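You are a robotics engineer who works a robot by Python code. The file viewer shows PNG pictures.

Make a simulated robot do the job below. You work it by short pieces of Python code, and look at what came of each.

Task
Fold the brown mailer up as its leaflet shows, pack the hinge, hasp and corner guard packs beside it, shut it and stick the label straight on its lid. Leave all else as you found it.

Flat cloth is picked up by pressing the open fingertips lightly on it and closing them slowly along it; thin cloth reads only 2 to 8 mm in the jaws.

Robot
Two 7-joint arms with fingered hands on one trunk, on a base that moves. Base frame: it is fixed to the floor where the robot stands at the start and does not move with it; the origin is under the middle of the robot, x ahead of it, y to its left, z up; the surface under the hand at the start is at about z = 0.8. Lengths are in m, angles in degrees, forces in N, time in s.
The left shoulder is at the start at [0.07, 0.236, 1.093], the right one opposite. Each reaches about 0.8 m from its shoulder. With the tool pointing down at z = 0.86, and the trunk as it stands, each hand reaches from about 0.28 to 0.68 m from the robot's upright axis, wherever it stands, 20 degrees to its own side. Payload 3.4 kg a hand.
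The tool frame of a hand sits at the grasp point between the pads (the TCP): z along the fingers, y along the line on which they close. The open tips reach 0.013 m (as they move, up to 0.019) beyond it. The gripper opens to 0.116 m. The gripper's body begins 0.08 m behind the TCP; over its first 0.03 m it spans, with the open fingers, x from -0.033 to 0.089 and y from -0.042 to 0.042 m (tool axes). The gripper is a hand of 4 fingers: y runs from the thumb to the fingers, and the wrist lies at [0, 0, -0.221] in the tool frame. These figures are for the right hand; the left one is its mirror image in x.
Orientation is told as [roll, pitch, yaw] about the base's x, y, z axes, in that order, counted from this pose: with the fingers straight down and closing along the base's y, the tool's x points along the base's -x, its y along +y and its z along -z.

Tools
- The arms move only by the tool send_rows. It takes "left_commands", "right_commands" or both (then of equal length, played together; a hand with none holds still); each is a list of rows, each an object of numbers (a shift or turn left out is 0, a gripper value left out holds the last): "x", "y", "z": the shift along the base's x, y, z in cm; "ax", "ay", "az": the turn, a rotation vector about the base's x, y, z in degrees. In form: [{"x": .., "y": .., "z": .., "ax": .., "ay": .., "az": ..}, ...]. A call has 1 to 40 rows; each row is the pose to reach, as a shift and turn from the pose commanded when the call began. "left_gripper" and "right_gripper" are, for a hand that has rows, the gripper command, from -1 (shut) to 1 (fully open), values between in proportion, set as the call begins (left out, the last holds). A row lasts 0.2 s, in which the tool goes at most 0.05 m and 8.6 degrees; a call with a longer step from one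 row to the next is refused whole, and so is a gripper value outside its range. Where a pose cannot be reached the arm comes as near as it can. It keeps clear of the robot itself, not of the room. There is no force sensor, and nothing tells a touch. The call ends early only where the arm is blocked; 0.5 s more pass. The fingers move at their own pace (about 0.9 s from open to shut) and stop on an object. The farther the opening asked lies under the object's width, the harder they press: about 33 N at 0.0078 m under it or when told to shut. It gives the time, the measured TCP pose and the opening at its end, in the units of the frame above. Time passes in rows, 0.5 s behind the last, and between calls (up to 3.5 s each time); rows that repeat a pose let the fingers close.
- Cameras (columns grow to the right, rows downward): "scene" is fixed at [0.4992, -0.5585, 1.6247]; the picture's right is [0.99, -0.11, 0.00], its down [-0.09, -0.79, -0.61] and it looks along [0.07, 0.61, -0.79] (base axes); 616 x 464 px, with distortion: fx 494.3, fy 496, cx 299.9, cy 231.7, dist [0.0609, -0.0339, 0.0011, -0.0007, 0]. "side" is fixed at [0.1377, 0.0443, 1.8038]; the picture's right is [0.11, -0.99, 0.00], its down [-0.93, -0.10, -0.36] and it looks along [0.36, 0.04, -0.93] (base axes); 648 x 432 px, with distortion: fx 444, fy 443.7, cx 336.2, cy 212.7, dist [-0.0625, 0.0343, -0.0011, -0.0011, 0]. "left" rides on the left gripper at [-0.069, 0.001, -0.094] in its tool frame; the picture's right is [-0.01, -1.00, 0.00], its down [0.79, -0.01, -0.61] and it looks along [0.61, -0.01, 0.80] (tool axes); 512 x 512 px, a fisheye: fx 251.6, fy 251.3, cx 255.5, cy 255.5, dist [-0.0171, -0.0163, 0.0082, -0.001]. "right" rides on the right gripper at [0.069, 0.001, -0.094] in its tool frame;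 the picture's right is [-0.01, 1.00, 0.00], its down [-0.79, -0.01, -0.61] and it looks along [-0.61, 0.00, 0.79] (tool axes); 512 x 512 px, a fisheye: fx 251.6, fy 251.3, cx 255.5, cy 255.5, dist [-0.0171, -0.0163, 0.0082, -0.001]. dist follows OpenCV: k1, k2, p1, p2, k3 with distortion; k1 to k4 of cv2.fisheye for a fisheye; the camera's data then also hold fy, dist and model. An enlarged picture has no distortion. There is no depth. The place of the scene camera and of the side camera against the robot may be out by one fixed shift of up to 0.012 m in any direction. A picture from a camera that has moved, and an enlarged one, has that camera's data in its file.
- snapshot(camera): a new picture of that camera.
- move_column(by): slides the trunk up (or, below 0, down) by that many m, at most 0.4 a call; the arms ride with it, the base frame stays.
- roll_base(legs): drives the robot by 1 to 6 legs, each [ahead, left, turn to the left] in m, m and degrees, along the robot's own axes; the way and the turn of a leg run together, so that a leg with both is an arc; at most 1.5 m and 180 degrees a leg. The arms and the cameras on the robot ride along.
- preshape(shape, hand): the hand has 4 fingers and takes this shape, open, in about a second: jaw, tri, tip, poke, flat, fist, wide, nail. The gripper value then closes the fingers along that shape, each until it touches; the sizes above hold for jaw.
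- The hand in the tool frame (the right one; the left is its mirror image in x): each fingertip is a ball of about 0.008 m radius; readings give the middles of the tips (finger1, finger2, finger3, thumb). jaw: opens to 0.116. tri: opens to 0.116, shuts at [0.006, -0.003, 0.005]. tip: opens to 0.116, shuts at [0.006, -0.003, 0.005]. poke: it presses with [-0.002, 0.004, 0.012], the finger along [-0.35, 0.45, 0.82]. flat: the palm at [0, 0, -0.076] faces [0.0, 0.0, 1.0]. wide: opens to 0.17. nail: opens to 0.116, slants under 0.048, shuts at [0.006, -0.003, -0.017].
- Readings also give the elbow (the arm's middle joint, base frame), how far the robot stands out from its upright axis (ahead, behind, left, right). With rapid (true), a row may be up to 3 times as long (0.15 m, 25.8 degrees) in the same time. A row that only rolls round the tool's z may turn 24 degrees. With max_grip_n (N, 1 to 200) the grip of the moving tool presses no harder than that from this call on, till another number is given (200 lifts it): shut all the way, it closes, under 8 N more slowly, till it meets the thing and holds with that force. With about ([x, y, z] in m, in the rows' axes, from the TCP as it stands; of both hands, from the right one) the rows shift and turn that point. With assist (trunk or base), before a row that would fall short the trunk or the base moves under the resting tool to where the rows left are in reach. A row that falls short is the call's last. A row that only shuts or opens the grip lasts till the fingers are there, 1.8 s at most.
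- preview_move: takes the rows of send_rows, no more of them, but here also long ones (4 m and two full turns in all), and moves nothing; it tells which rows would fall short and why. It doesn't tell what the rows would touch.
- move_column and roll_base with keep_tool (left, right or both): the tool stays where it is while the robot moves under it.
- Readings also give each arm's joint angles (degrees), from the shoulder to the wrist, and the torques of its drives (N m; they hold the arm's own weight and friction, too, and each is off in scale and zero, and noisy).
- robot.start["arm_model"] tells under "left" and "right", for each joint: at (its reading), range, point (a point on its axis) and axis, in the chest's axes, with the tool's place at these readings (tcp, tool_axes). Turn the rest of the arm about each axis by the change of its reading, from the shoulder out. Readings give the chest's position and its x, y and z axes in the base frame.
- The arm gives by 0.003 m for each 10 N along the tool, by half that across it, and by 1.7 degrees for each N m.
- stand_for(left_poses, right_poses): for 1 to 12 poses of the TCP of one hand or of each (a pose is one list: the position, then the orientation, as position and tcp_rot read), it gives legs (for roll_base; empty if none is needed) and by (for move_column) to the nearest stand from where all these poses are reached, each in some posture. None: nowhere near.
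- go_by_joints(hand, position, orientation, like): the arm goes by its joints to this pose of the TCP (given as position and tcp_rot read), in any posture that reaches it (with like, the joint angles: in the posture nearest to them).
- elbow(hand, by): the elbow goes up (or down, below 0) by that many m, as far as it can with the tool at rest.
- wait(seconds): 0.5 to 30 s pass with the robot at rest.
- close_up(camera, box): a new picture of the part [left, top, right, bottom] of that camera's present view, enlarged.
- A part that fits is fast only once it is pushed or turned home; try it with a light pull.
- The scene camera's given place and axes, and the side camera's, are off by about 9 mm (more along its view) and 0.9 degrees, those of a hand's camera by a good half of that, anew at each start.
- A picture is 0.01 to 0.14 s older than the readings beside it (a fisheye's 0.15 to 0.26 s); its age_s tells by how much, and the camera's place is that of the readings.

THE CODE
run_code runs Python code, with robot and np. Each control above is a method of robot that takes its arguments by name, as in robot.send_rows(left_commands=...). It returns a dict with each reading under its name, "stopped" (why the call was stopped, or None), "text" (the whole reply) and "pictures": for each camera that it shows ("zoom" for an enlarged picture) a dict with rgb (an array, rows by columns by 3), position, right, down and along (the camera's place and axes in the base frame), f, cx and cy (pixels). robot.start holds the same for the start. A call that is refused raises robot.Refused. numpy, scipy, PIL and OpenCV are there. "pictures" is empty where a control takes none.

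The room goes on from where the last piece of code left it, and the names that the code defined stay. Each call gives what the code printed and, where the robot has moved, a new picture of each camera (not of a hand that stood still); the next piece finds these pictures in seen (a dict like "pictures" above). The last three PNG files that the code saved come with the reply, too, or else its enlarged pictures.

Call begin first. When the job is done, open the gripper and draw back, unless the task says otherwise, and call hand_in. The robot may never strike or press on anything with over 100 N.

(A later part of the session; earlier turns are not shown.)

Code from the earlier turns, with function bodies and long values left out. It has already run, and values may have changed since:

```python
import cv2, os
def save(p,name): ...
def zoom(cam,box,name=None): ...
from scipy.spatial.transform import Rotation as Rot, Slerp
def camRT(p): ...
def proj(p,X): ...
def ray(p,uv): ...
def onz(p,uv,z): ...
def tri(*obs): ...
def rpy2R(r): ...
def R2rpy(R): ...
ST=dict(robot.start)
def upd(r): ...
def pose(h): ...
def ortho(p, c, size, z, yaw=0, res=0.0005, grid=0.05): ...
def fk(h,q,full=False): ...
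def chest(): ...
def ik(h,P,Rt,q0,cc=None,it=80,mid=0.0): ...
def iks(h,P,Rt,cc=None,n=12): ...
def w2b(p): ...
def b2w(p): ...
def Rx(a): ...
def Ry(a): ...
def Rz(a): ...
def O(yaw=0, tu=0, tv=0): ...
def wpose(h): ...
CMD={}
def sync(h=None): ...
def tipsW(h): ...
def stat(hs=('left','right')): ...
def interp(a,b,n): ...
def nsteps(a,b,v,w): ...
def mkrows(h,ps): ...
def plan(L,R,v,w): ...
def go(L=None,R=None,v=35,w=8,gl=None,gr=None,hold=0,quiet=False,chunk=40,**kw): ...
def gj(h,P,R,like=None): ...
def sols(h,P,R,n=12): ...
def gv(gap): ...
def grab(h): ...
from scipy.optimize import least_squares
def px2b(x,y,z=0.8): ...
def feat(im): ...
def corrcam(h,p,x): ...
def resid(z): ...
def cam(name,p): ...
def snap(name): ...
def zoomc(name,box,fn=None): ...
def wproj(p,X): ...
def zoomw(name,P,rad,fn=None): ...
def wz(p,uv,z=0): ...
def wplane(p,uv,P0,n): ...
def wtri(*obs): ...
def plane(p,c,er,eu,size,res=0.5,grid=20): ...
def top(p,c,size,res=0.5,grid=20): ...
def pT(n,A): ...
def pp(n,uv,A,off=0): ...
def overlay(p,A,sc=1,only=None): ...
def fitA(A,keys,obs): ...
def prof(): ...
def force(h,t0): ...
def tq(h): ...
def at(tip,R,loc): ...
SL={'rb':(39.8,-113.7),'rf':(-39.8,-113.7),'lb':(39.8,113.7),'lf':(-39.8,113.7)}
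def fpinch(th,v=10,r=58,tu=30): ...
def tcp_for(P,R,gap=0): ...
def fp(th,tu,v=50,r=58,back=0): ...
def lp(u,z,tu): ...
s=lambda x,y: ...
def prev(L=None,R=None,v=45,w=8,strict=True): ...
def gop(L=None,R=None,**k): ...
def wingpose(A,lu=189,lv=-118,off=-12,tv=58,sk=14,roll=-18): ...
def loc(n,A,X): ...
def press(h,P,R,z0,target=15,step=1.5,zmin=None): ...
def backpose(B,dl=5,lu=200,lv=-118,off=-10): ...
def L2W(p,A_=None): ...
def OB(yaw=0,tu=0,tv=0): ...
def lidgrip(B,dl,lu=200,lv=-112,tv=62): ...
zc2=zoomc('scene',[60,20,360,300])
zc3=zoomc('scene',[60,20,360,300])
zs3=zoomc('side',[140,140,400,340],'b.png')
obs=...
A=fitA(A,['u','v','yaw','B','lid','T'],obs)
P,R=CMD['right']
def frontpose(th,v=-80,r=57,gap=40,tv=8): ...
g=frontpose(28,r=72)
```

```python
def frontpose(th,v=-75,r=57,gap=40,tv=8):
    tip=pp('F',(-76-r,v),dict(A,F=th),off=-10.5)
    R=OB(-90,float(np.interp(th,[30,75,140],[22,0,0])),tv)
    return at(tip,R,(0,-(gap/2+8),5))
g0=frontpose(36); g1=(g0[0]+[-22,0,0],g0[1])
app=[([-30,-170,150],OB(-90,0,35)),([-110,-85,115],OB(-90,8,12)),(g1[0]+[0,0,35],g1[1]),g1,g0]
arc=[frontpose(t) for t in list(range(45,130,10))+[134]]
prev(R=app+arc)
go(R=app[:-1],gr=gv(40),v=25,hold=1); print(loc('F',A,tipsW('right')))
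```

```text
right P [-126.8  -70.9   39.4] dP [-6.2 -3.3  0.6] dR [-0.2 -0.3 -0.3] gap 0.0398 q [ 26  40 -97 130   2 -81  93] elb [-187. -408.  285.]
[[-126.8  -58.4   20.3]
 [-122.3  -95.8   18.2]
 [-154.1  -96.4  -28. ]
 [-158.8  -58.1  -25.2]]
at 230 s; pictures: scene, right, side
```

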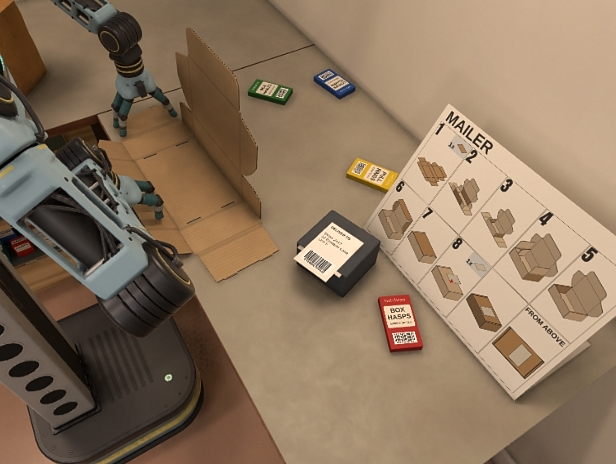

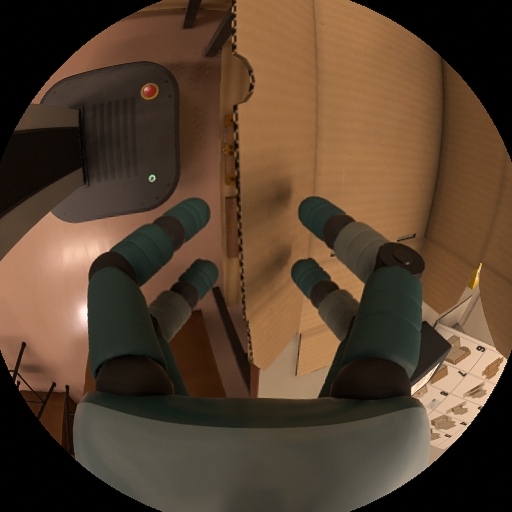

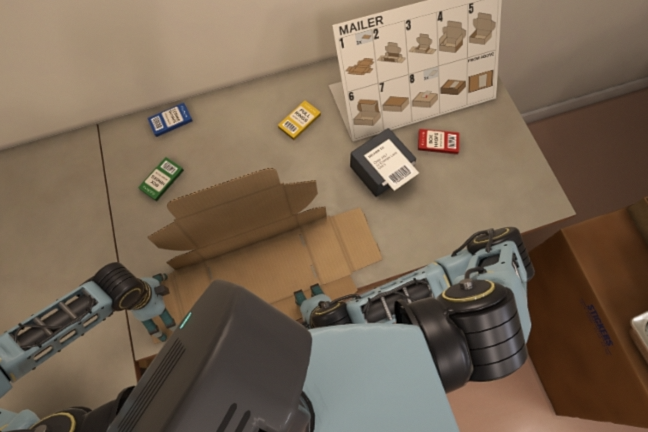

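```python
def trim(h,d=None,k=0.7):
    P,R=CMD[h]; Pm,Rm=wpose(h)
    d=k*(Pm-P) if d is None else np.array(d,float)
    CMD[h]=(P+d,Rot.from_rotvec(0.5*Rot.from_matrix(Rm@R.T).as_rotvec()).as_matrix()@R)
trim('right',[-4.5,-2.7,0.7])
go(R=[g0]+arc,v=10,w=5,hold=4); pr=snap('right'); print(loc('F',dict(A,F=134),tipsW('right')))
go(R=[frontpose(t) for t in (120,105,90,78)],v=10,w=5,hold=2); pr2=snap('right')
save(np.hstack([overlay(pr,dict(A,F=134),1.3),overlay(pr2,dict(A,F=88),1.3)]),'a.png')
```

```text
right P [-10.6 -64.5  53.1] dP [ 0.5 -0.1 -0.1] dR [0.  0.  0.3] gap 0.0396 q [ 41  33 -79 109  49 -80  70] elb [-120. -379.  308.]
[[-173.5  -56.    27.6]
 [-170.5  -93.4   32. ]
 [-131.4  -94.4   -8.1]
 [-135.   -56.2  -12.5]]
right P [-64.9 -66.5  57.9] dP [ 0.4 -0.1 -0.6] dR [-0.2 -0.1  0.1] gap 0.0396 q [ 38  36 -82 119  43 -81  78] elb [-137. -394.  306.]
at 237 s; pictures: scene, right, side, a.png
```

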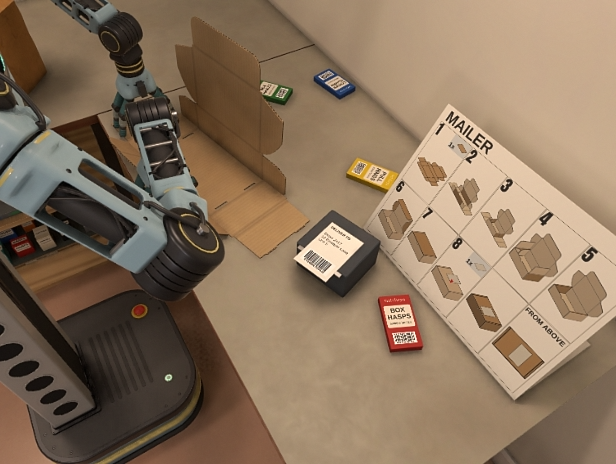

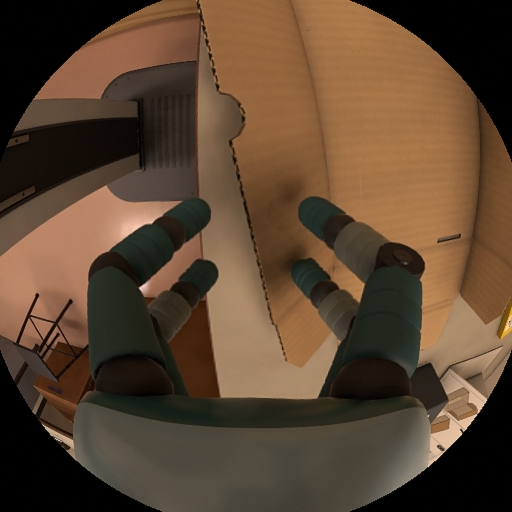

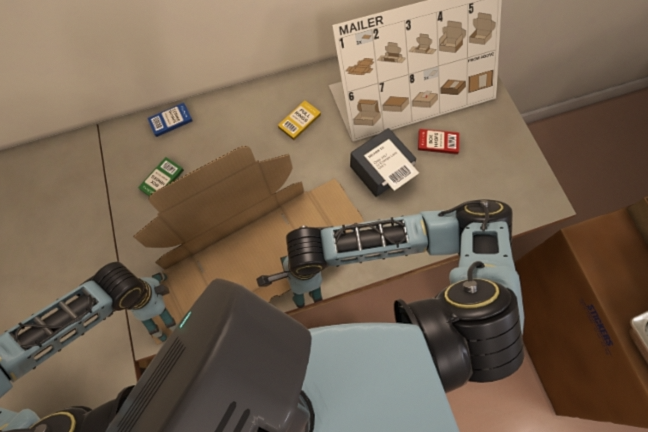

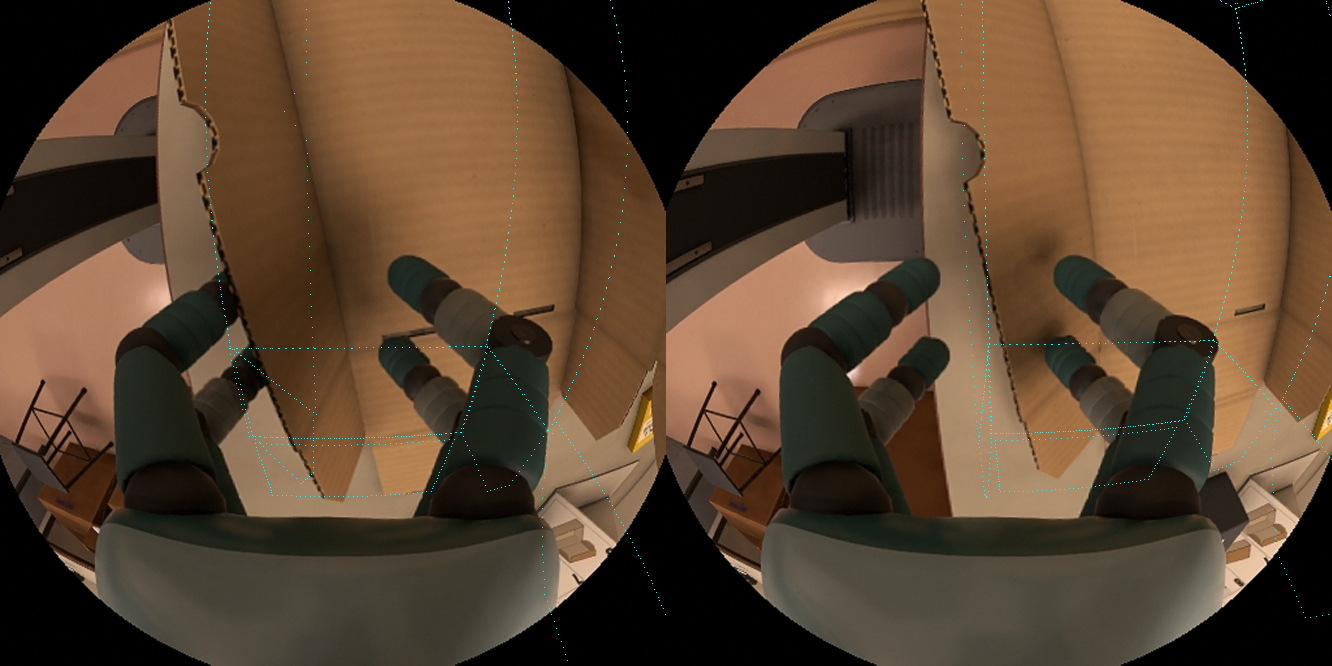

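```python
P,R=CMD['right']; Pl,Rl=CMD['left']
go(L=(Pl+[0,0,25],Rl),R=(P+[-3,0,45],R),v=10)
gop(L=([-10,230,130],O(120,0,-10)),R=([-60,-170,150],O(-90,0,30)),v=25,hold=1)
pl=snap('left'); pr=snap('right'); zs3=zoomc('side',[120,130,400,340],'a.png'); zc3=zoomc('scene',[60,0,360,300],'b.png')
```

```text
left P [ -6.7 249.1  32. ] dP [ 0.5  1.5 -1. ] dR [0.1 0.  0.1] gap 0.1151 q [  49   66  -90  115   56  -64 -119] elb [-175.  459.  402.]
right P [-67.7 -64.  103.2] dP [ 0.6  2.4 -0.3] dR [-0.2 -0.1  0.2] gap 0.0396 q [ 40  37 -79 126  47 -88  80] elb [-130. -395.  311.]
left P [ -9.  229.1 128.7] dP [ 1.  -0.9 -1.3] dR [-0.1  0.   0.1] gap 0.1151 q [ 53  78 -80 128  74 -66 -99] elb [-206.  481.  442.]
right P [ -59.5 -169.7  147.7] dP [ 0.5  0.3 -2.3] dR [-0.1 -0.3 -0.1] gap 0.0396 q [ 33  79 -67 136  78 -51  50] elb [-234. -517.  432.]
at 241 s; pictures: scene, right, left, side, a.png, b.png
```

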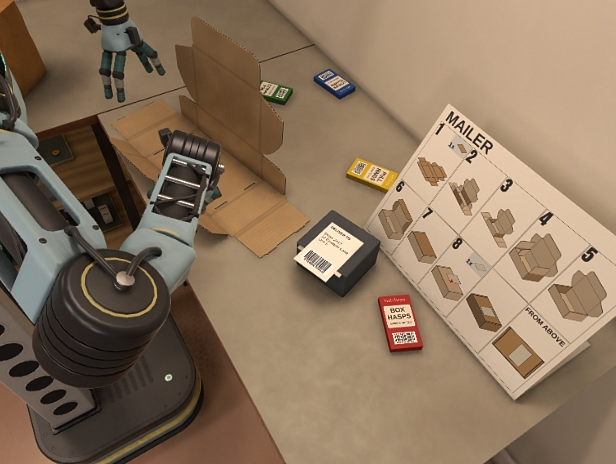

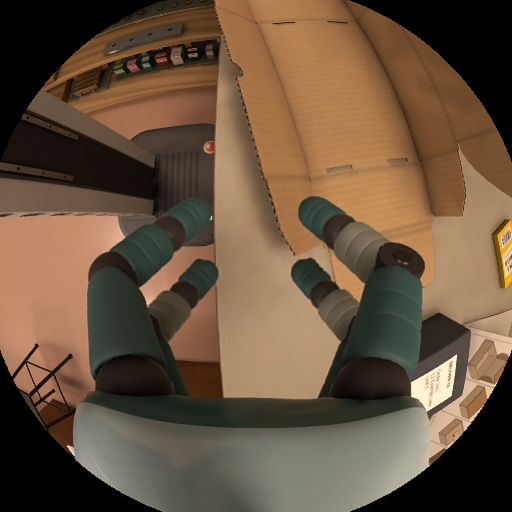

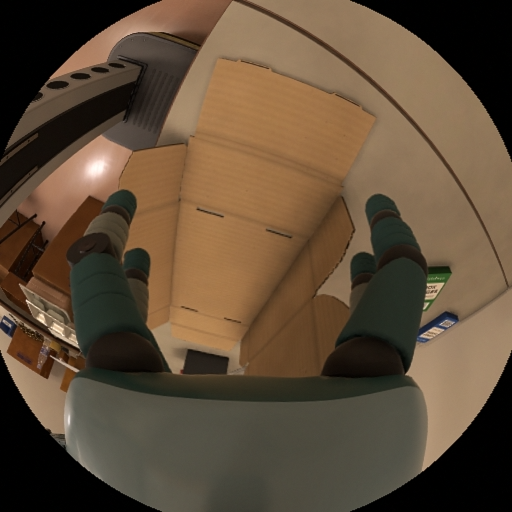

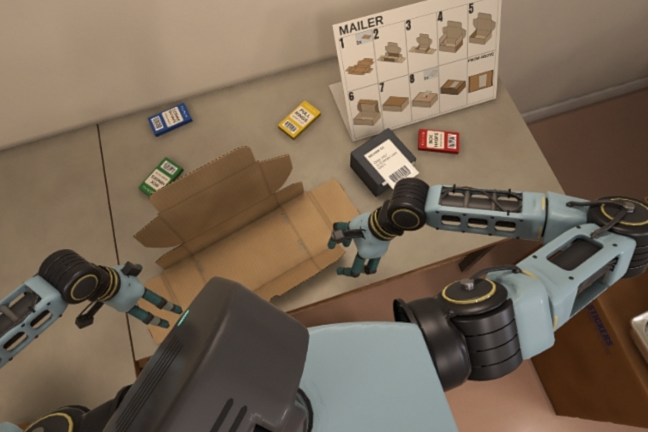

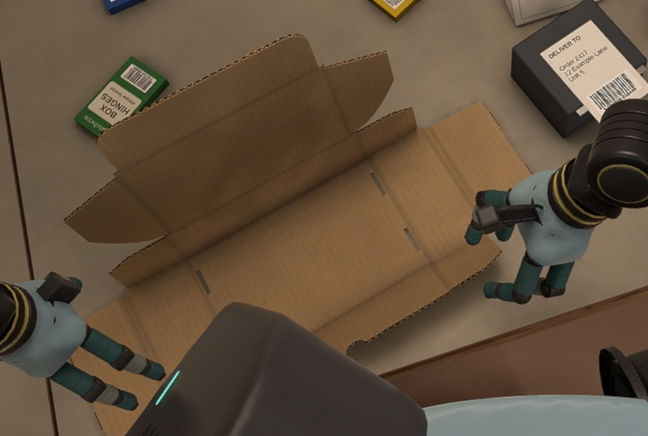

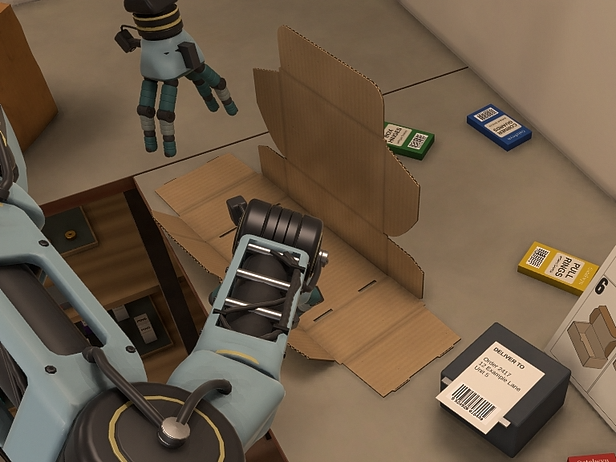

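```python
obs=[(zs3,(378,184),'base',SL['rb']),(zs3,(412,239),'base',SL['rf']),(zs3,(203,282),'base',SL['lb']),(zs3,(64,221),'Wl',(268,174)),(zs3,(110,275),'Bel',(133,189)),(zs3,(387,50),'Wr',(268,-174)),(zs3,(412,107),'Ber',(133,-189)),(zs3,(501,251),'Fer',(-133,-189)),
(pl,(209.5,212),'base',SL['lf']),(pl,(278.5,234),'base',SL['lb']),(pr,(339.5,168.5),'base',SL['rf']),(pr,(398,160.5),'base',SL['rb']),(pr,(293,252),'Fer',(-133,-189)),(zc3,(253,69),'Wl',(268,174)),(zc3,(421,272),'Ber',(133,-189)),(zc3,(154,212),'Fel',(-133,189))]
A=fitA(dict(A,u=50,yaw=14,F=60),['u','v','yaw','B','lid','F'],obs)
def slots(A,ps,rng=10,th=0.6,apply=True):
    T=np.zeros((100,36),np.float32); T[19:81,13:23]=-1; T=cv2.GaussianBlur(T,(0,0),1.5); obs=[]
    R,t=pT('base',A)
    for p in ps:
        for k,c in SL.items():
            C=pp('base',c,A)
            if (w2b(C)-p['position'])@np.array(p['along'])<0.02: continue
            im=plane(p,C,-R[:,1],R[:,0],(18+2*rng,50+2*rng),0.5,0)
            if (im.sum(2)<8).mean()>0.02: continue
            f=np.log(im[...,0].astype(np.float32)+10); m=cv2.matchTemplate(f,T,cv2.TM_CCOEFF_NORMED); _,mx,_,ml=cv2.minMaxLoc(m)
            if mx>th and 0<ml[0]<m.shape[1]-1 and 0<ml[1]<m.shape[0]-1:
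                X=C-R[:,1]*(ml[0]-2*rng)*0.5-R[:,0]*(ml[1]-2*rng)*0.5; obs.append((p,wproj(p,X)[0],'base',c,k))
    print('slots',[o[4] for o in obs],end=' ')
    if len(set(o[4] for o in obs))<2: print('too few'); return A
    return fitA(A,['u','v','yaw'],[o[:4] for o in obs])
A1=slots(A,[pl,pr,zs3,zc3])
gop(L=[(L2W([-5,120,120]),OB(160,0,-5)),(L2W([0,10,110]),OB(180)),(L2W([0,10,40]),OB(180))],v=25,hold=1)
t0l=press('left',L2W([0,10,0]),OB(180),17,target=10)
```

```text
{'u': 47.0, 'v': 25.8, 'yaw': 12.8, 'B': 86.7, 'lid': -1.5, 'F': 45.4} res mm [ 0.1  0.3 -0.7  0.4  0.  -0.3 -0.1 -1.4 -1.8 -1.6 -1.   1.   1.5  1.1  1.1  0.2  2.1  0.8  0.7 -0.3  1.2  0.1 -0.4  0.5  2.9  3.1 -0.7  1.  -0.1  1.  -5.5
 -1.2]
slots ['rb', 'rf', 'lb', 'lf', 'rf', 'lb', 'lf', 'rf', 'lb', 'rb', 'rf'] {'u': 46.4, 'v': 25.8, 'yaw': 13.3} res mm [-1.3  0.2  0.7  0.8 -1.  -0.3  1.   0.1  1.9  0.4  0.3 -0.3  1.5 -0.3 -0.6  0.5  0.3  1.6 -1.5  0.6  0.   0.2]
left P [45.1 33.9 40. ] dP [ 0.3 -1.6 -0. ] dR [-0.1  0.2  0. ] gap 0.1151 q [ 51  25 -85  94  54 -81  -6] elb [-75. 306. 326.]
press left cmd z 9.5 f [-1.8  1.1 10.5] tips z [9.1 8.7 9.1 9. ] gap 0.115
at 249 s; pictures: scene, left, side
```

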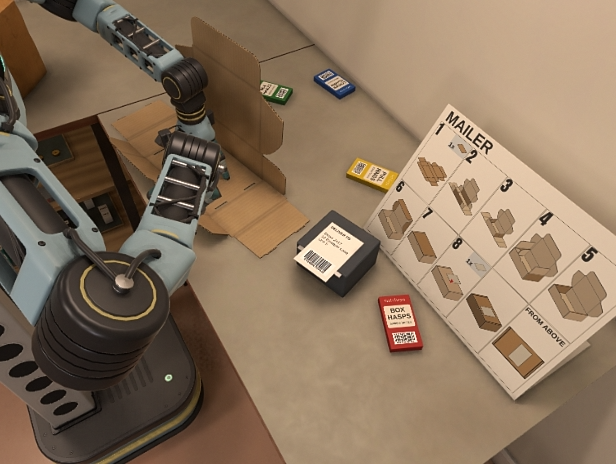

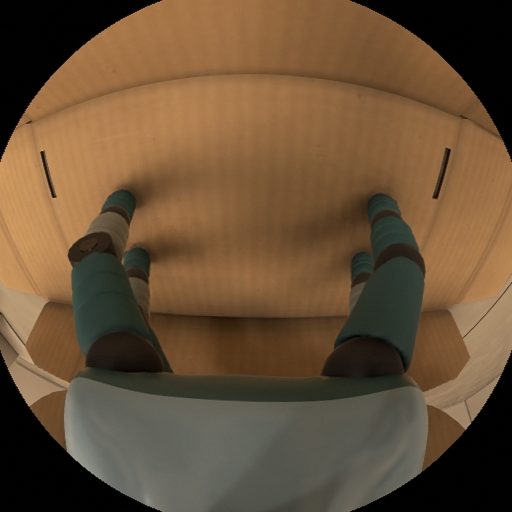

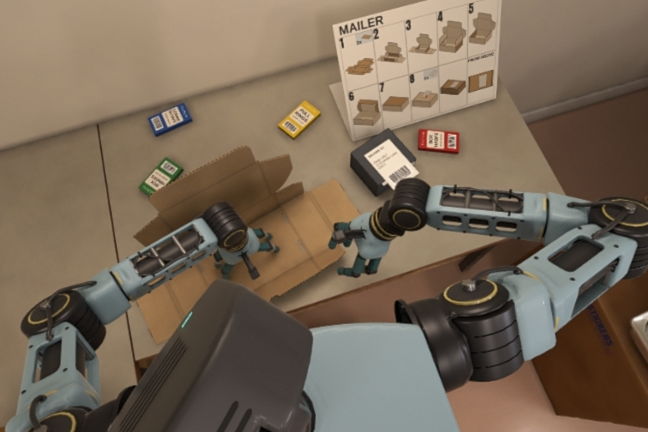

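```python
A=A1
def drag(h,u,v,yaw,vv=5):
    global A
    P,R=CMD[h]; Rd=Rz(yaw-A['yaw']); P2=Rd@(P-[A['u'],A['v'],0])+[u,v,0]
    go(**{('L' if h=='left' else 'R'):(P2,Rd@R)},v=vv,w=1.5,hold=1); A=dict(A,u=u,v=v,yaw=yaw)
drag('left',20,15,0); print(force('left',t0l))
pl=snap('left'); zs3=zoomc('side',[120,130,400,340]); zc3=zoomc('scene',[60,0,360,300]); pr=snap('right')
A=slots(A,[pl,pr,zs3,zc3],rng=16); save(overlay(zs3,A,1.4),'a.png')
```

```text
left P [23.8 23.9 14.8] dP [ 3.1 -1.   5.3] dR [ 0.1 -0.3  0.4] gap 0.1153 q [ 49  23 -89  93  51 -78 -15] elb [-79. 301. 320.]
[3.1678 1.746  8.8129]
slots ['lf', 'lf'] too few
at 251 s; pictures: scene, left, side, a.png
```

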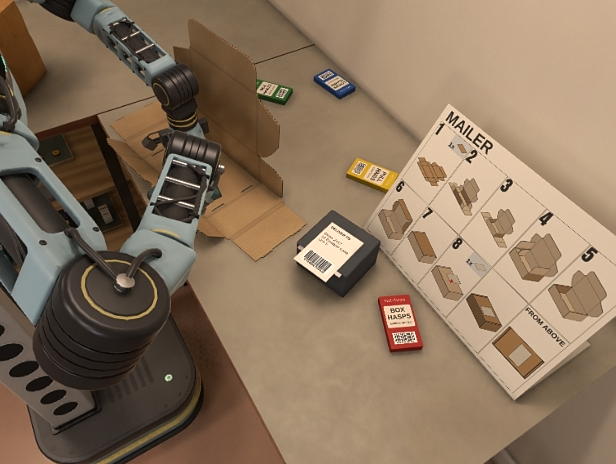

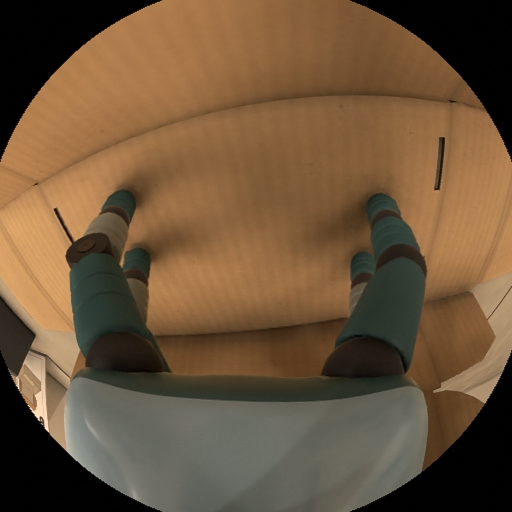

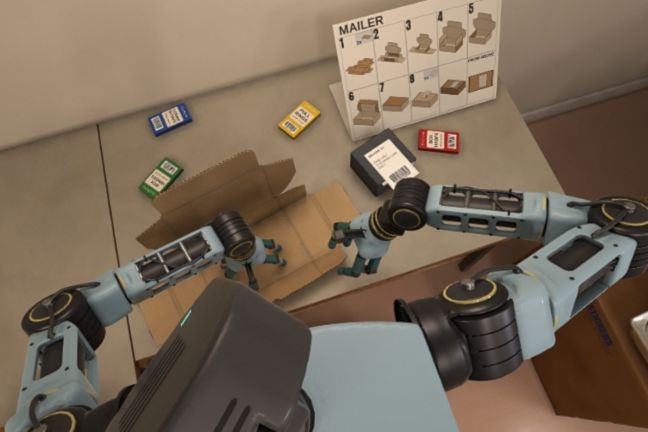

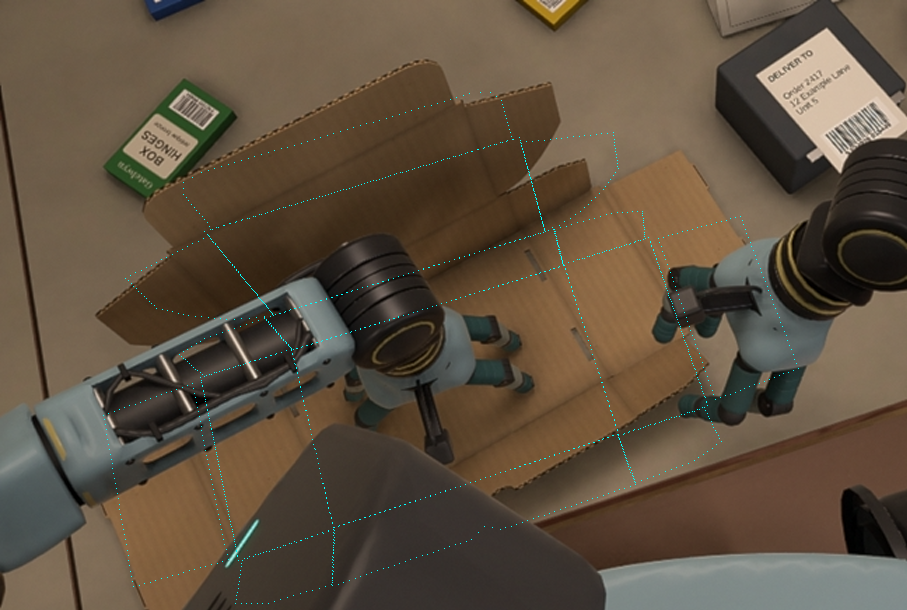

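```python
A=slots(dict(A,u=40,v=22,yaw=10),[pl,pr,zs3,zc3],rng=12)
P,R=CMD['left']; go(L=(P+[0,0,20],R),v=10,quiet=True); go(L=(L2W([-5,0,45]),OB(180)),v=10)
upd(robot.preshape(shape='wide',hand='left')); print(ST['left_fingertips'],ST['left_finger_gap'])
ims=[]
for g in (1,0.65):
    go(gl=g,hold=4,quiet=True); print(ST['left_fingertips'],ST['left_finger_gap'])
    T=tipsW('left'); k=np.argmin(T[:,1]+T[:,0]); ims.append(zoomw('left',T[k],30)['rgb'])
save(np.hstack(ims),'a.png')
```

```text
slots ['lf', 'rf', 'lf', 'rf', 'rb', 'rf', 'lf'] {'u': 38.9, 'v': 23.7, 'yaw': 12.8} res mm [-0.4 -0.9  1.2 -0.2  0.5 -0.5 -0.4  0.4 -1.6  0.1 -0.2  0.   1.4  1.2]
left P [36.2 22.8 44.7] dP [ 2.2  0.2 -0.3] dR [ 0.3 -0.  -0.3] gap 0.1153 q [ 50  23 -85  95  52 -83  -4] elb [-74. 300. 327.]
[[-0.0189, 0.0926, -0.0126], [0.0194, 0.093, -0.0131], [0.0192, -0.0901, -0.0117], [-0.0195, -0.0937, -0.0128]] 0.1684
[[-0.0184, 0.0944, -0.0135], [0.0182, 0.0942, -0.0126], [0.0189, -0.0948, -0.0145], [-0.0184, -0.0958, -0.014]] 0.1699
[[-0.0194, 0.0775, -0.0037], [0.0194, 0.0781, -0.0015], [0.0192, -0.0786, -0.0033], [-0.0197, -0.0781, -0.0026]] 0.1378
at 257 s; pictures: scene, left, side, a.png
```

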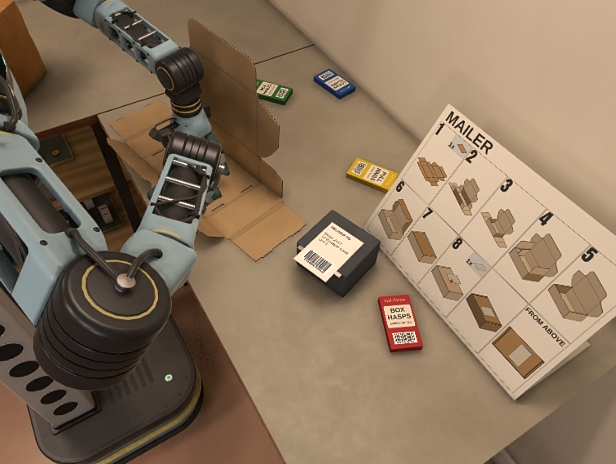

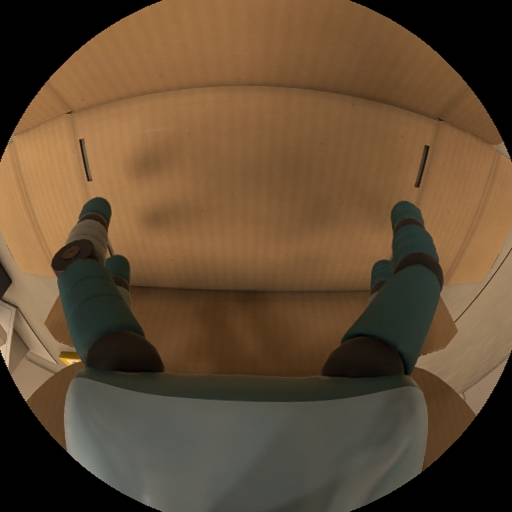

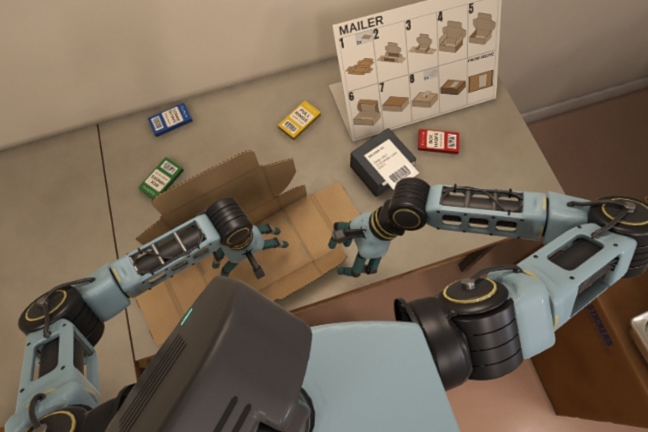

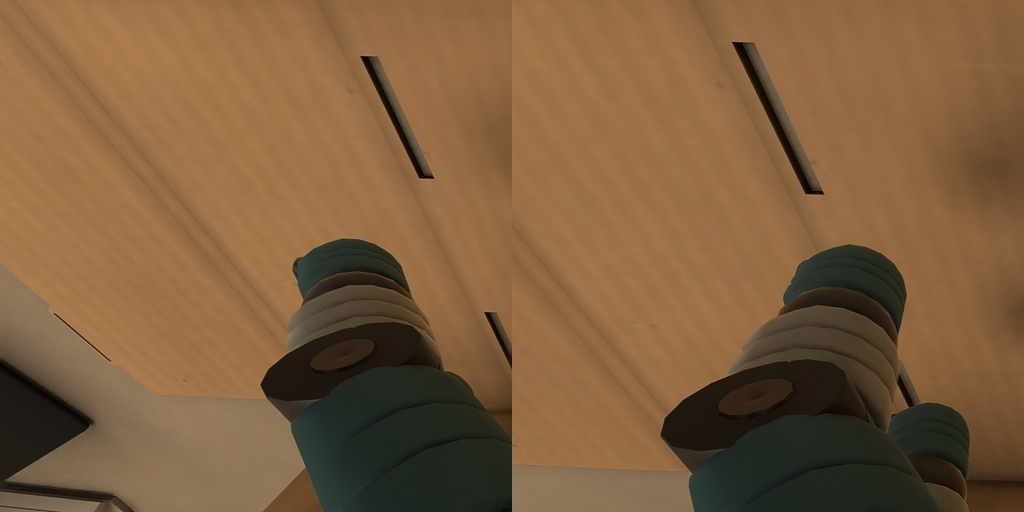

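```python
go(gl=0.8,hold=3,quiet=True); print(ST['left_fingertips'])
t0l=press('left',L2W([-5,0,0]),OB(180),7,target=7,step=1.5)
drag('left',20,15,0); print(force('left',t0l))
pl=snap('left'); zs3=zoomc('side',[120,130,400,340]); zc3=zoomc('scene',[60,0,360,300]); pr=snap('right')
A=slots(A,[pl,pr,zs3,zc3],rng=16); save(overlay(zs3,A,1.4),'a.png')
```

```text
[[-0.0191, 0.0848, -0.008], [0.0191, 0.0854, -0.0065], [0.0188, -0.0851, -0.0069], [-0.0195, -0.0847, -0.0075]]
press left cmd z -2.0 f [ 0.3 -1.3  9.9] tips z [10.2  8.8  9.5  9.5] gap 0.1529
left P [18.2 14.3  2.7] dP [ 3.2 -0.7  4.7] dR [ 0.  -0.1  0.7] gap 0.1546 q [ 48  21 -90  91  50 -76 -14] elb [-80. 291. 313.]
[2.0952 3.1142 9.3876]
slots ['lf'] too few
at 265 s; pictures: scene, left, side, a.png
```

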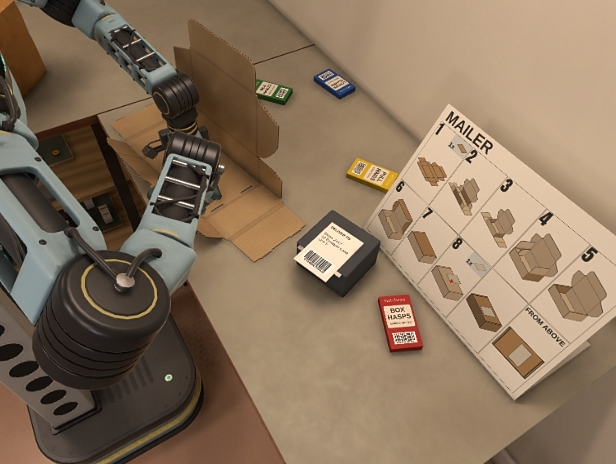

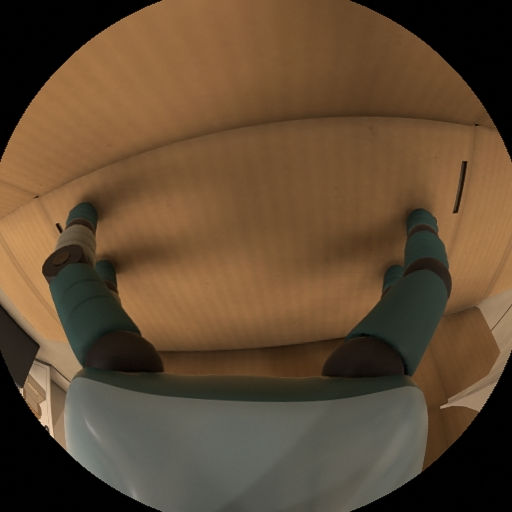

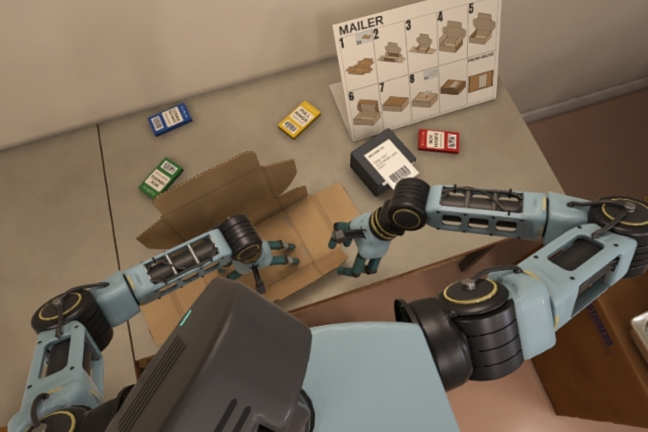

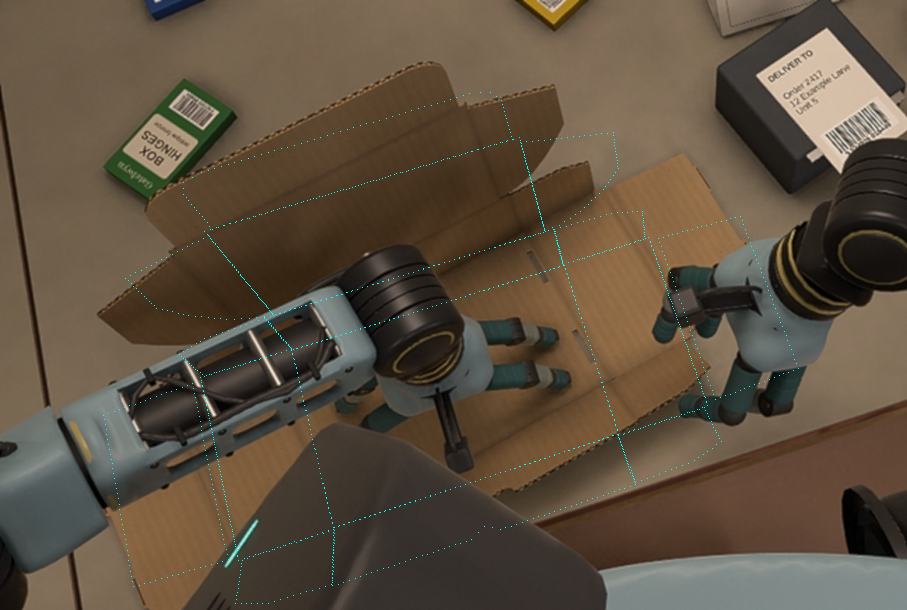

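```python
A=slots(dict(A,u=37,v=22,yaw=12.5),[pl,pr,zs3,zc3],rng=12)
P,R=CMD['left']; go(L=(P+[0,0,30],R),v=10,quiet=True); go(L=([5,50,60],O(183)),v=15,quiet=True)
upd(robot.preshape(shape='jaw',hand='left')); go(L=([-10,170,140],O(150,0,-15)),v=25)
def fgrip(th,v=-45,r=56,tu=22):
    return at(pp('F',(-76-r,v),dict(A,F=th),off=-1.3),OB(-90,tu,0),(0,0,5))
g=fgrip(A['F']); gop(R=[(g[0]+[0,0,70],OB(-90,8,8)),(g[0]+[0,0,35],g[1]),g],gr=gv(55),v=20,hold=1); print(loc('F',A,tipsW('right')))
```

```text
slots ['lf', 'rf', 'rf', 'rb', 'rf'] {'u': 38.4, 'v': 22.4, 'yaw': 11.9} res mm [-0.3  0.1  2.3  0.1 -0.4  0.4 -1.5  0.8 -0.3  0.6]
left P [ -7.4 167.2 138.2] dP [ 2.6 -2.8 -1.8] dR [-0.1  0.1 -0.1] gap 0.116 q [ 54  70 -80 129  73 -66 -62] elb [-178.  469.  425.]
right P [-65.3 -46.   44. ] dP [2.6 0.  0.4] dR [-0.1 -0.1  0.2] gap 0.055 q [ 35  30 -95 121  10 -86  83] elb [-141. -368.  281.]
[[-117.2  -25.7   33. ]
 [-116.8  -64.5   32.5]
 [-144.1  -64.6  -32.3]
 [-145.2  -26.5  -32.3]]
at 274 s; pictures: scene, right, left, side
```

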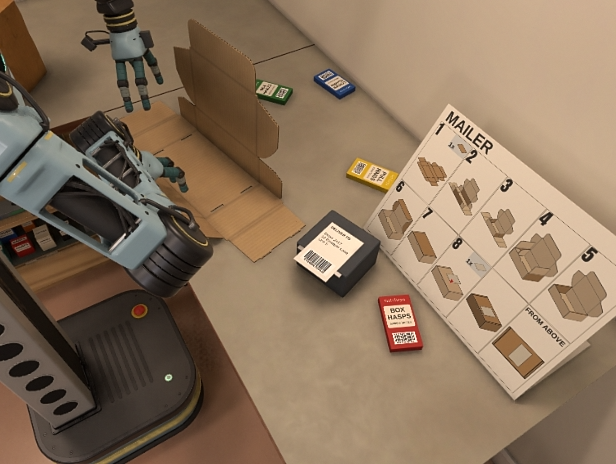

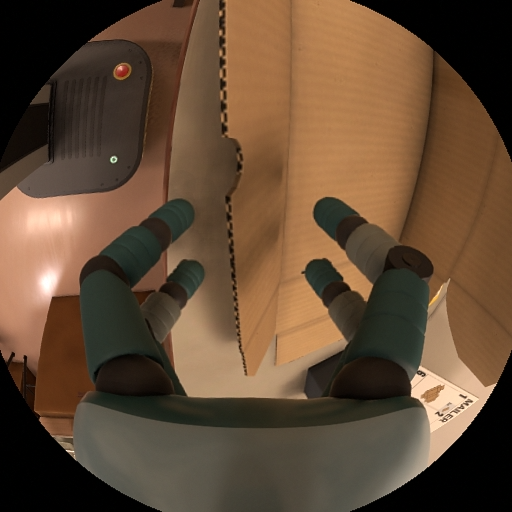

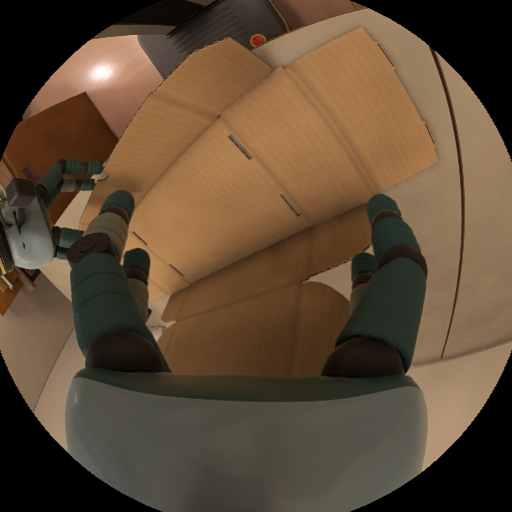

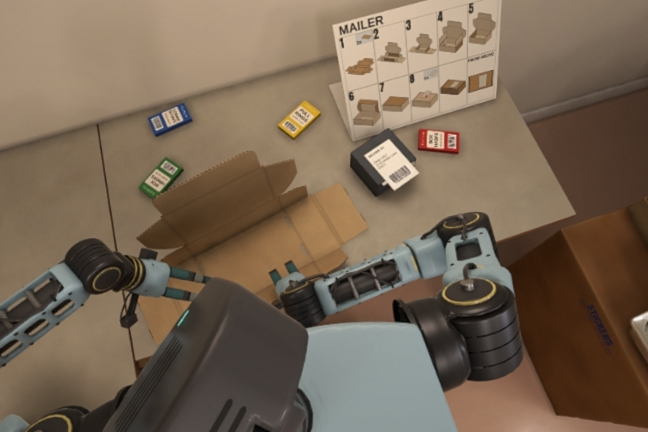

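```python
go(gr=-1,hold=4,max_grip_n=15)
def drag(h,u,v,yaw,vv=5,dz=0):
    global A
    P,R=CMD[h]; Rd=Rz(yaw-A['yaw']); P2=Rd@(P-[A['u'],A['v'],0])+[u,v,dz]
    gop(**{('L' if h=='left' else 'R'):(P2,Rd@R)},v=vv,w=1.5,hold=1); A=dict(A,u=u,v=v,yaw=yaw)
drag('right',28,15,0,dz=2)
go(gr=gv(40),hold=3,max_grip_n=200)
def look(show=None,rng=12):
    global A,pl,pr,zs3,zc3
    pl=snap('left'); zs3=zoomc('side',[120,130,400,340]); zc3=zoomc('scene',[60,0,360,300]); pr=snap('right')
    A=slots(A,[pl,pr,zs3,zc3],rng=rng)
look(rng=16); save(np.hstack([overlay(zs3,A,1)[:432],overlay(pl,A,1)[:432]]),'a.png')
```

```text
right P [-65.1 -45.7  44.5] dP [2.8 0.2 0.9] dR [ 0.  -0.2  0.2] gap 0.0 q [ 35  30 -95 122  10 -85  83] elb [-145. -367.  282.]
right P [-92.4 -28.1  44.9] dP [-2.3  1.9 -0.7] dR [ 0.1 -0.3  0.3] gap 0.0 q [ 30  23 -95 119   5 -94  94] elb [-153. -337.  261.]
right P [-92.7 -28.3  44.5] dP [-2.6  1.7 -1.1] dR [0.2 0.  0.2] gap 0.0402 q [ 30  23 -95 119   5 -94  95] elb [-153. -337.  261.]
slots ['rb', 'lf', 'rf', 'lb', 'rb', 'rf', 'lb', 'lf'] {'u': 24.8, 'v': 17.5, 'yaw': 0.1} res mm [-1.2 -1.4  0.1 -0.6 -1.2 -0.7 -0.6  0.2 -0.7 -0.2  1.1 -0.3 -0.1  0.7  1.3  1.1]
at 280 s; pictures: scene, right, side, a.png
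```

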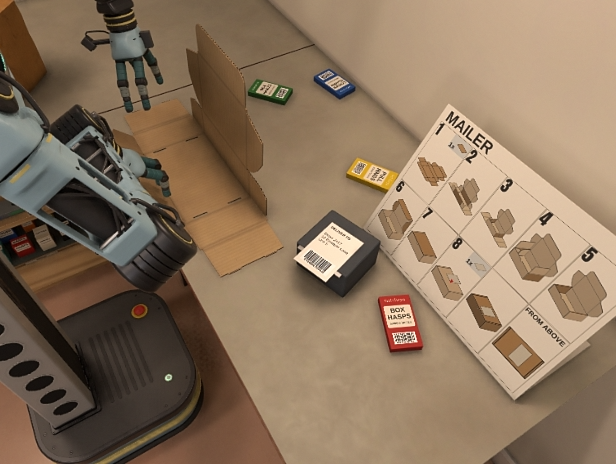

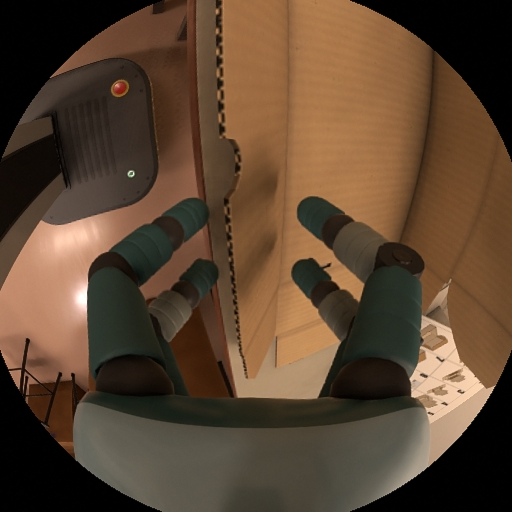

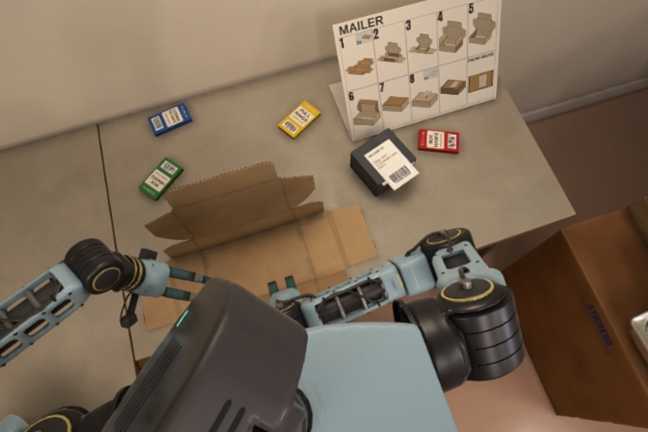

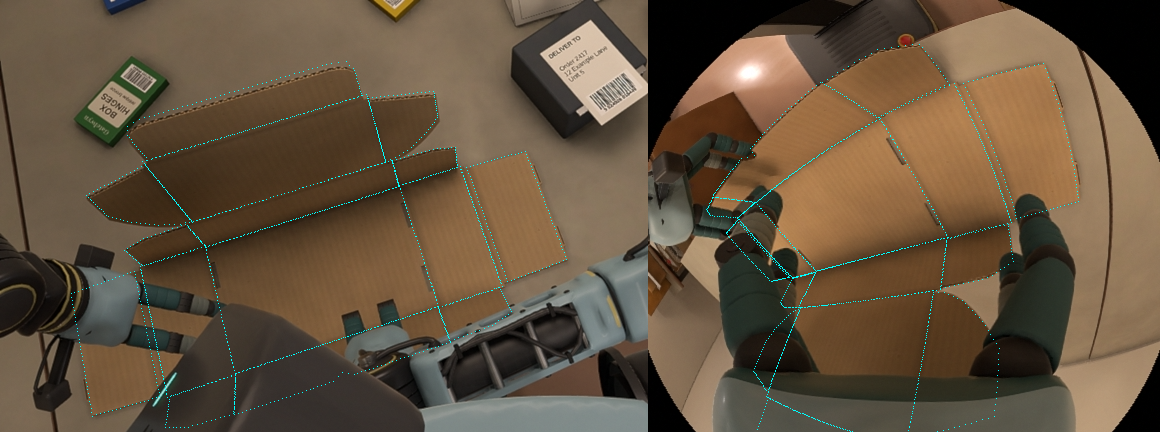

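```python
def frontpose(th,v=-78,r=57,gap=40,tv=14):
    tip=pp('F',(-76-r,v),dict(A,F=th),off=-10.5)
    R=OB(-90,float(np.interp(th,[30,75,140],[22,0,0])),tv)
    return at(tip,R,(0,-(gap/2+8),5))
g=frontpose(40); gop(R=[(CMD['right'][0]+[0,-33,0],None),g],v=10)
gop(L=[(L2W([12,80,100]),OB(180)),(L2W([14,72,35]),OB(180))],v=25)
t0l=press('left',L2W([14,72,0]),OB(180),17,target=22,step=2)
arc=[frontpose(t) for t in list(range(45,130,10))+[134]]
gop(R=arc,v=10,w=5,hold=4); look(); pr1=pr
go(R=[frontpose(t) for t in (120,105,90,78)],v=10,w=5,hold=2); pr2=snap('right')
save(np.hstack([overlay(pr1,dict(A,F=134),1.3),overlay(pr2,dict(A,F=88),1.3)]),'a.png')
```

```text
right P [-76.  -61.6  41.1] dP [ 0.2  0.2 -0.4] dR [ 0.   0.  -0.1] gap 0.0402 q [ 32  42 -92 126  14 -70  90] elb [-165. -413.  300.]
left P [39.3 89.9 33. ] dP [ 0.6  0.4 -2. ] dR [-0.2  0.3 -0.2] gap 0.116 q [ 51  35 -88 100  55 -76 -21] elb [-90. 354. 342.]
press left cmd z 3 f [-2.3  1.1 23.9] tips z [8.8 9.5 8.7 8.8] gap 0.1159
right P [  3.7 -61.3  55.5] dP [-5.3  0.5  2.4] dR [ 0.2  0.  -0.1] gap 0.0396 q [ 44  36 -81 108  55 -70  69] elb [-115. -389.  324.]
slots ['rb', 'lb', 'rb'] {'u': 26.8, 'v': 16.6, 'yaw': 1.3} res mm [-0.8  1.2 -0.  -0.  -0.8 -0.1]
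right P [-39.9 -64.3  58. ] dP [ 1.6 -0.1 -0.4] dR [0.1 0.  0.1] gap 0.0393 q [ 41  39 -83 117  50 -71  74] elb [-130. -406.  320.]
at 298 s; pictures: scene, right, left, side, a.png
```

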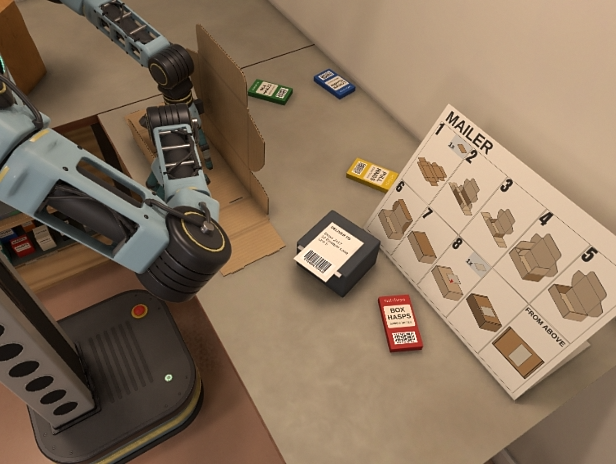

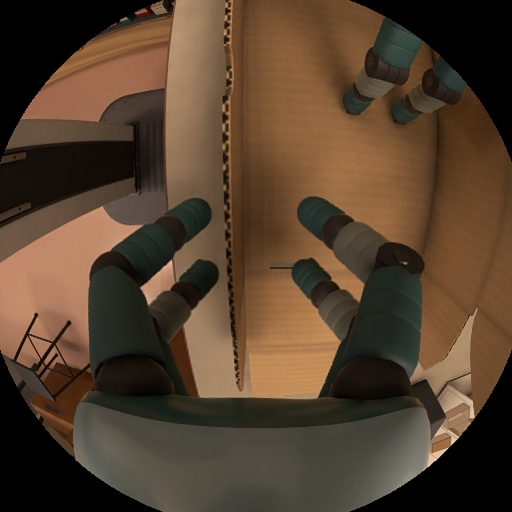

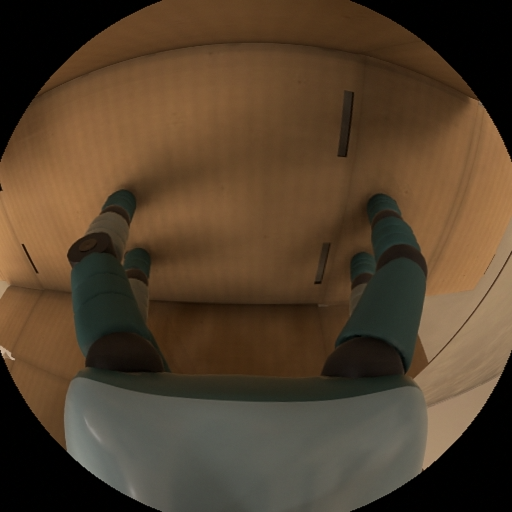

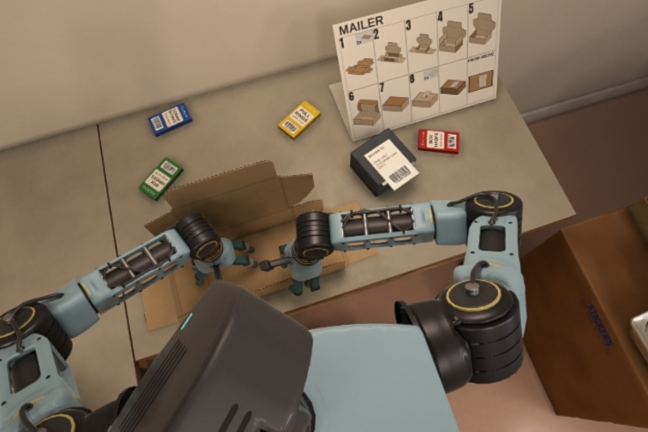

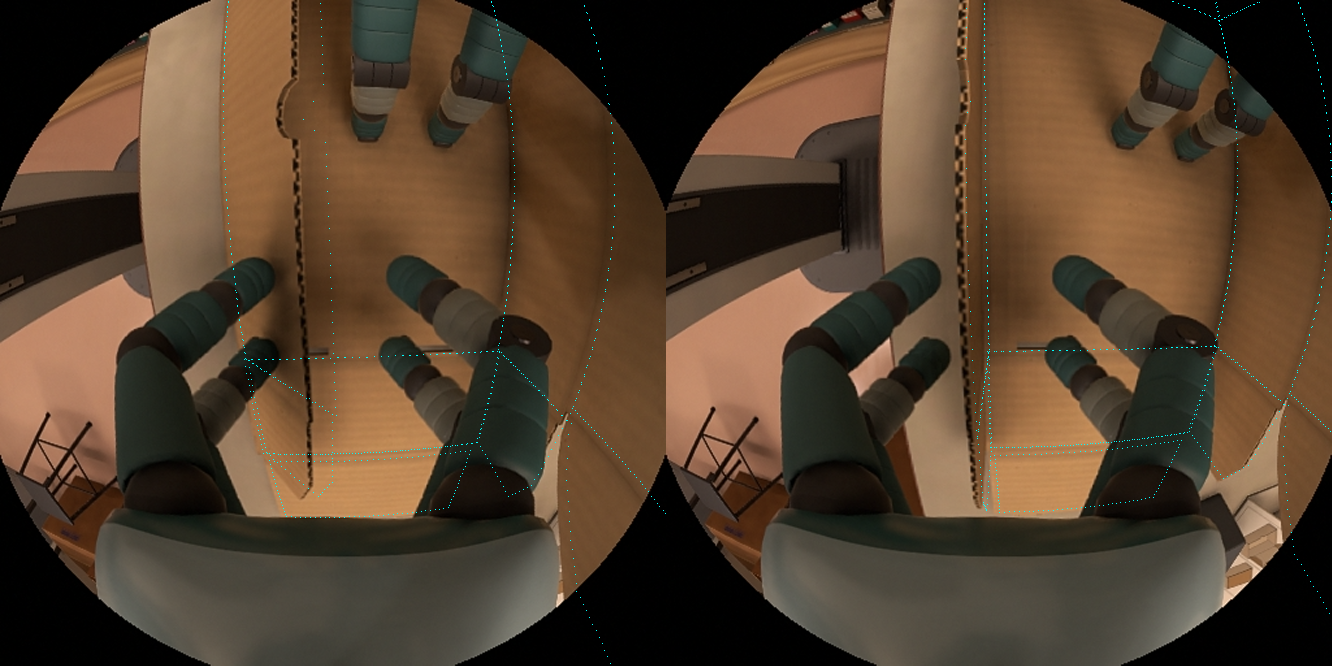

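```python
def sc(x,y,k=1.3,x0=0): return ((x-x0+.5)/k-.5,(y+.5)/k-.5)
def edgeang(p,uv,n,a,b,key,A0):
    # angle of panel n such that pixel uv lies on the panel edge a-b (mid thickness)
    def f(x):
        B=dict(A0); B[key]=x[0]; q=np.array(a)+(np.array(b)-np.array(a))*x[1]
        return wproj(p,pp(n,q,B,-1.3))[0]-uv
    s=least_squares(f,[A0.get(key,90),0.5]); return round(float(s.x[0]),1)
for p,uv,f0 in((pr1,sc(302,260),123),(pr1,sc(295,30),123),(pr2,sc(961,260,x0=666),82),(pr2,sc(963,30,x0=666),82)):
    print(edgeang(p,uv,'F',(-151,-116),(-151,116),'F',dict(A,F=f0)))
gop(R=[frontpose(t) for t in (90,100,110,120,130,138,143)],v=10,w=5,hold=4); pr1=snap('right')
go(R=[frontpose(t) for t in (130,120,105,90,80)],v=10,w=5,hold=2); look(); pr2=pr
save(np.hstack([overlay(pr1,dict(A,F=134),1.3),overlay(pr2,dict(A,F=88),1.3)]),'a.png')
```

```text
126.4
126.7
87.5
88.4
right P [ 17.1 -62.6  49.6] dP [-2.7  0.2  2.1] dR [-0.   0.6 -0.2] gap 0.0398 q [ 45  34 -81 103  57 -69  66] elb [-107. -385.  324.]
right P [-38.5 -64.6  60.7] dP [ 1.1 -0.5  1.5] dR [ 0.1 -0.1  0.1] gap 0.0391 q [ 42  39 -83 117  50 -71  74] elb [-129. -406.  322.]
slots ['rb', 'lb', 'lf', 'rb'] {'u': 29.7, 'v': 15.7, 'yaw': 2.5} res mm [-0.6  0.1  0.3 -0.   0.2  0.   0.2  0. ]
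at 304 s; pictures: scene, side, a.png
```

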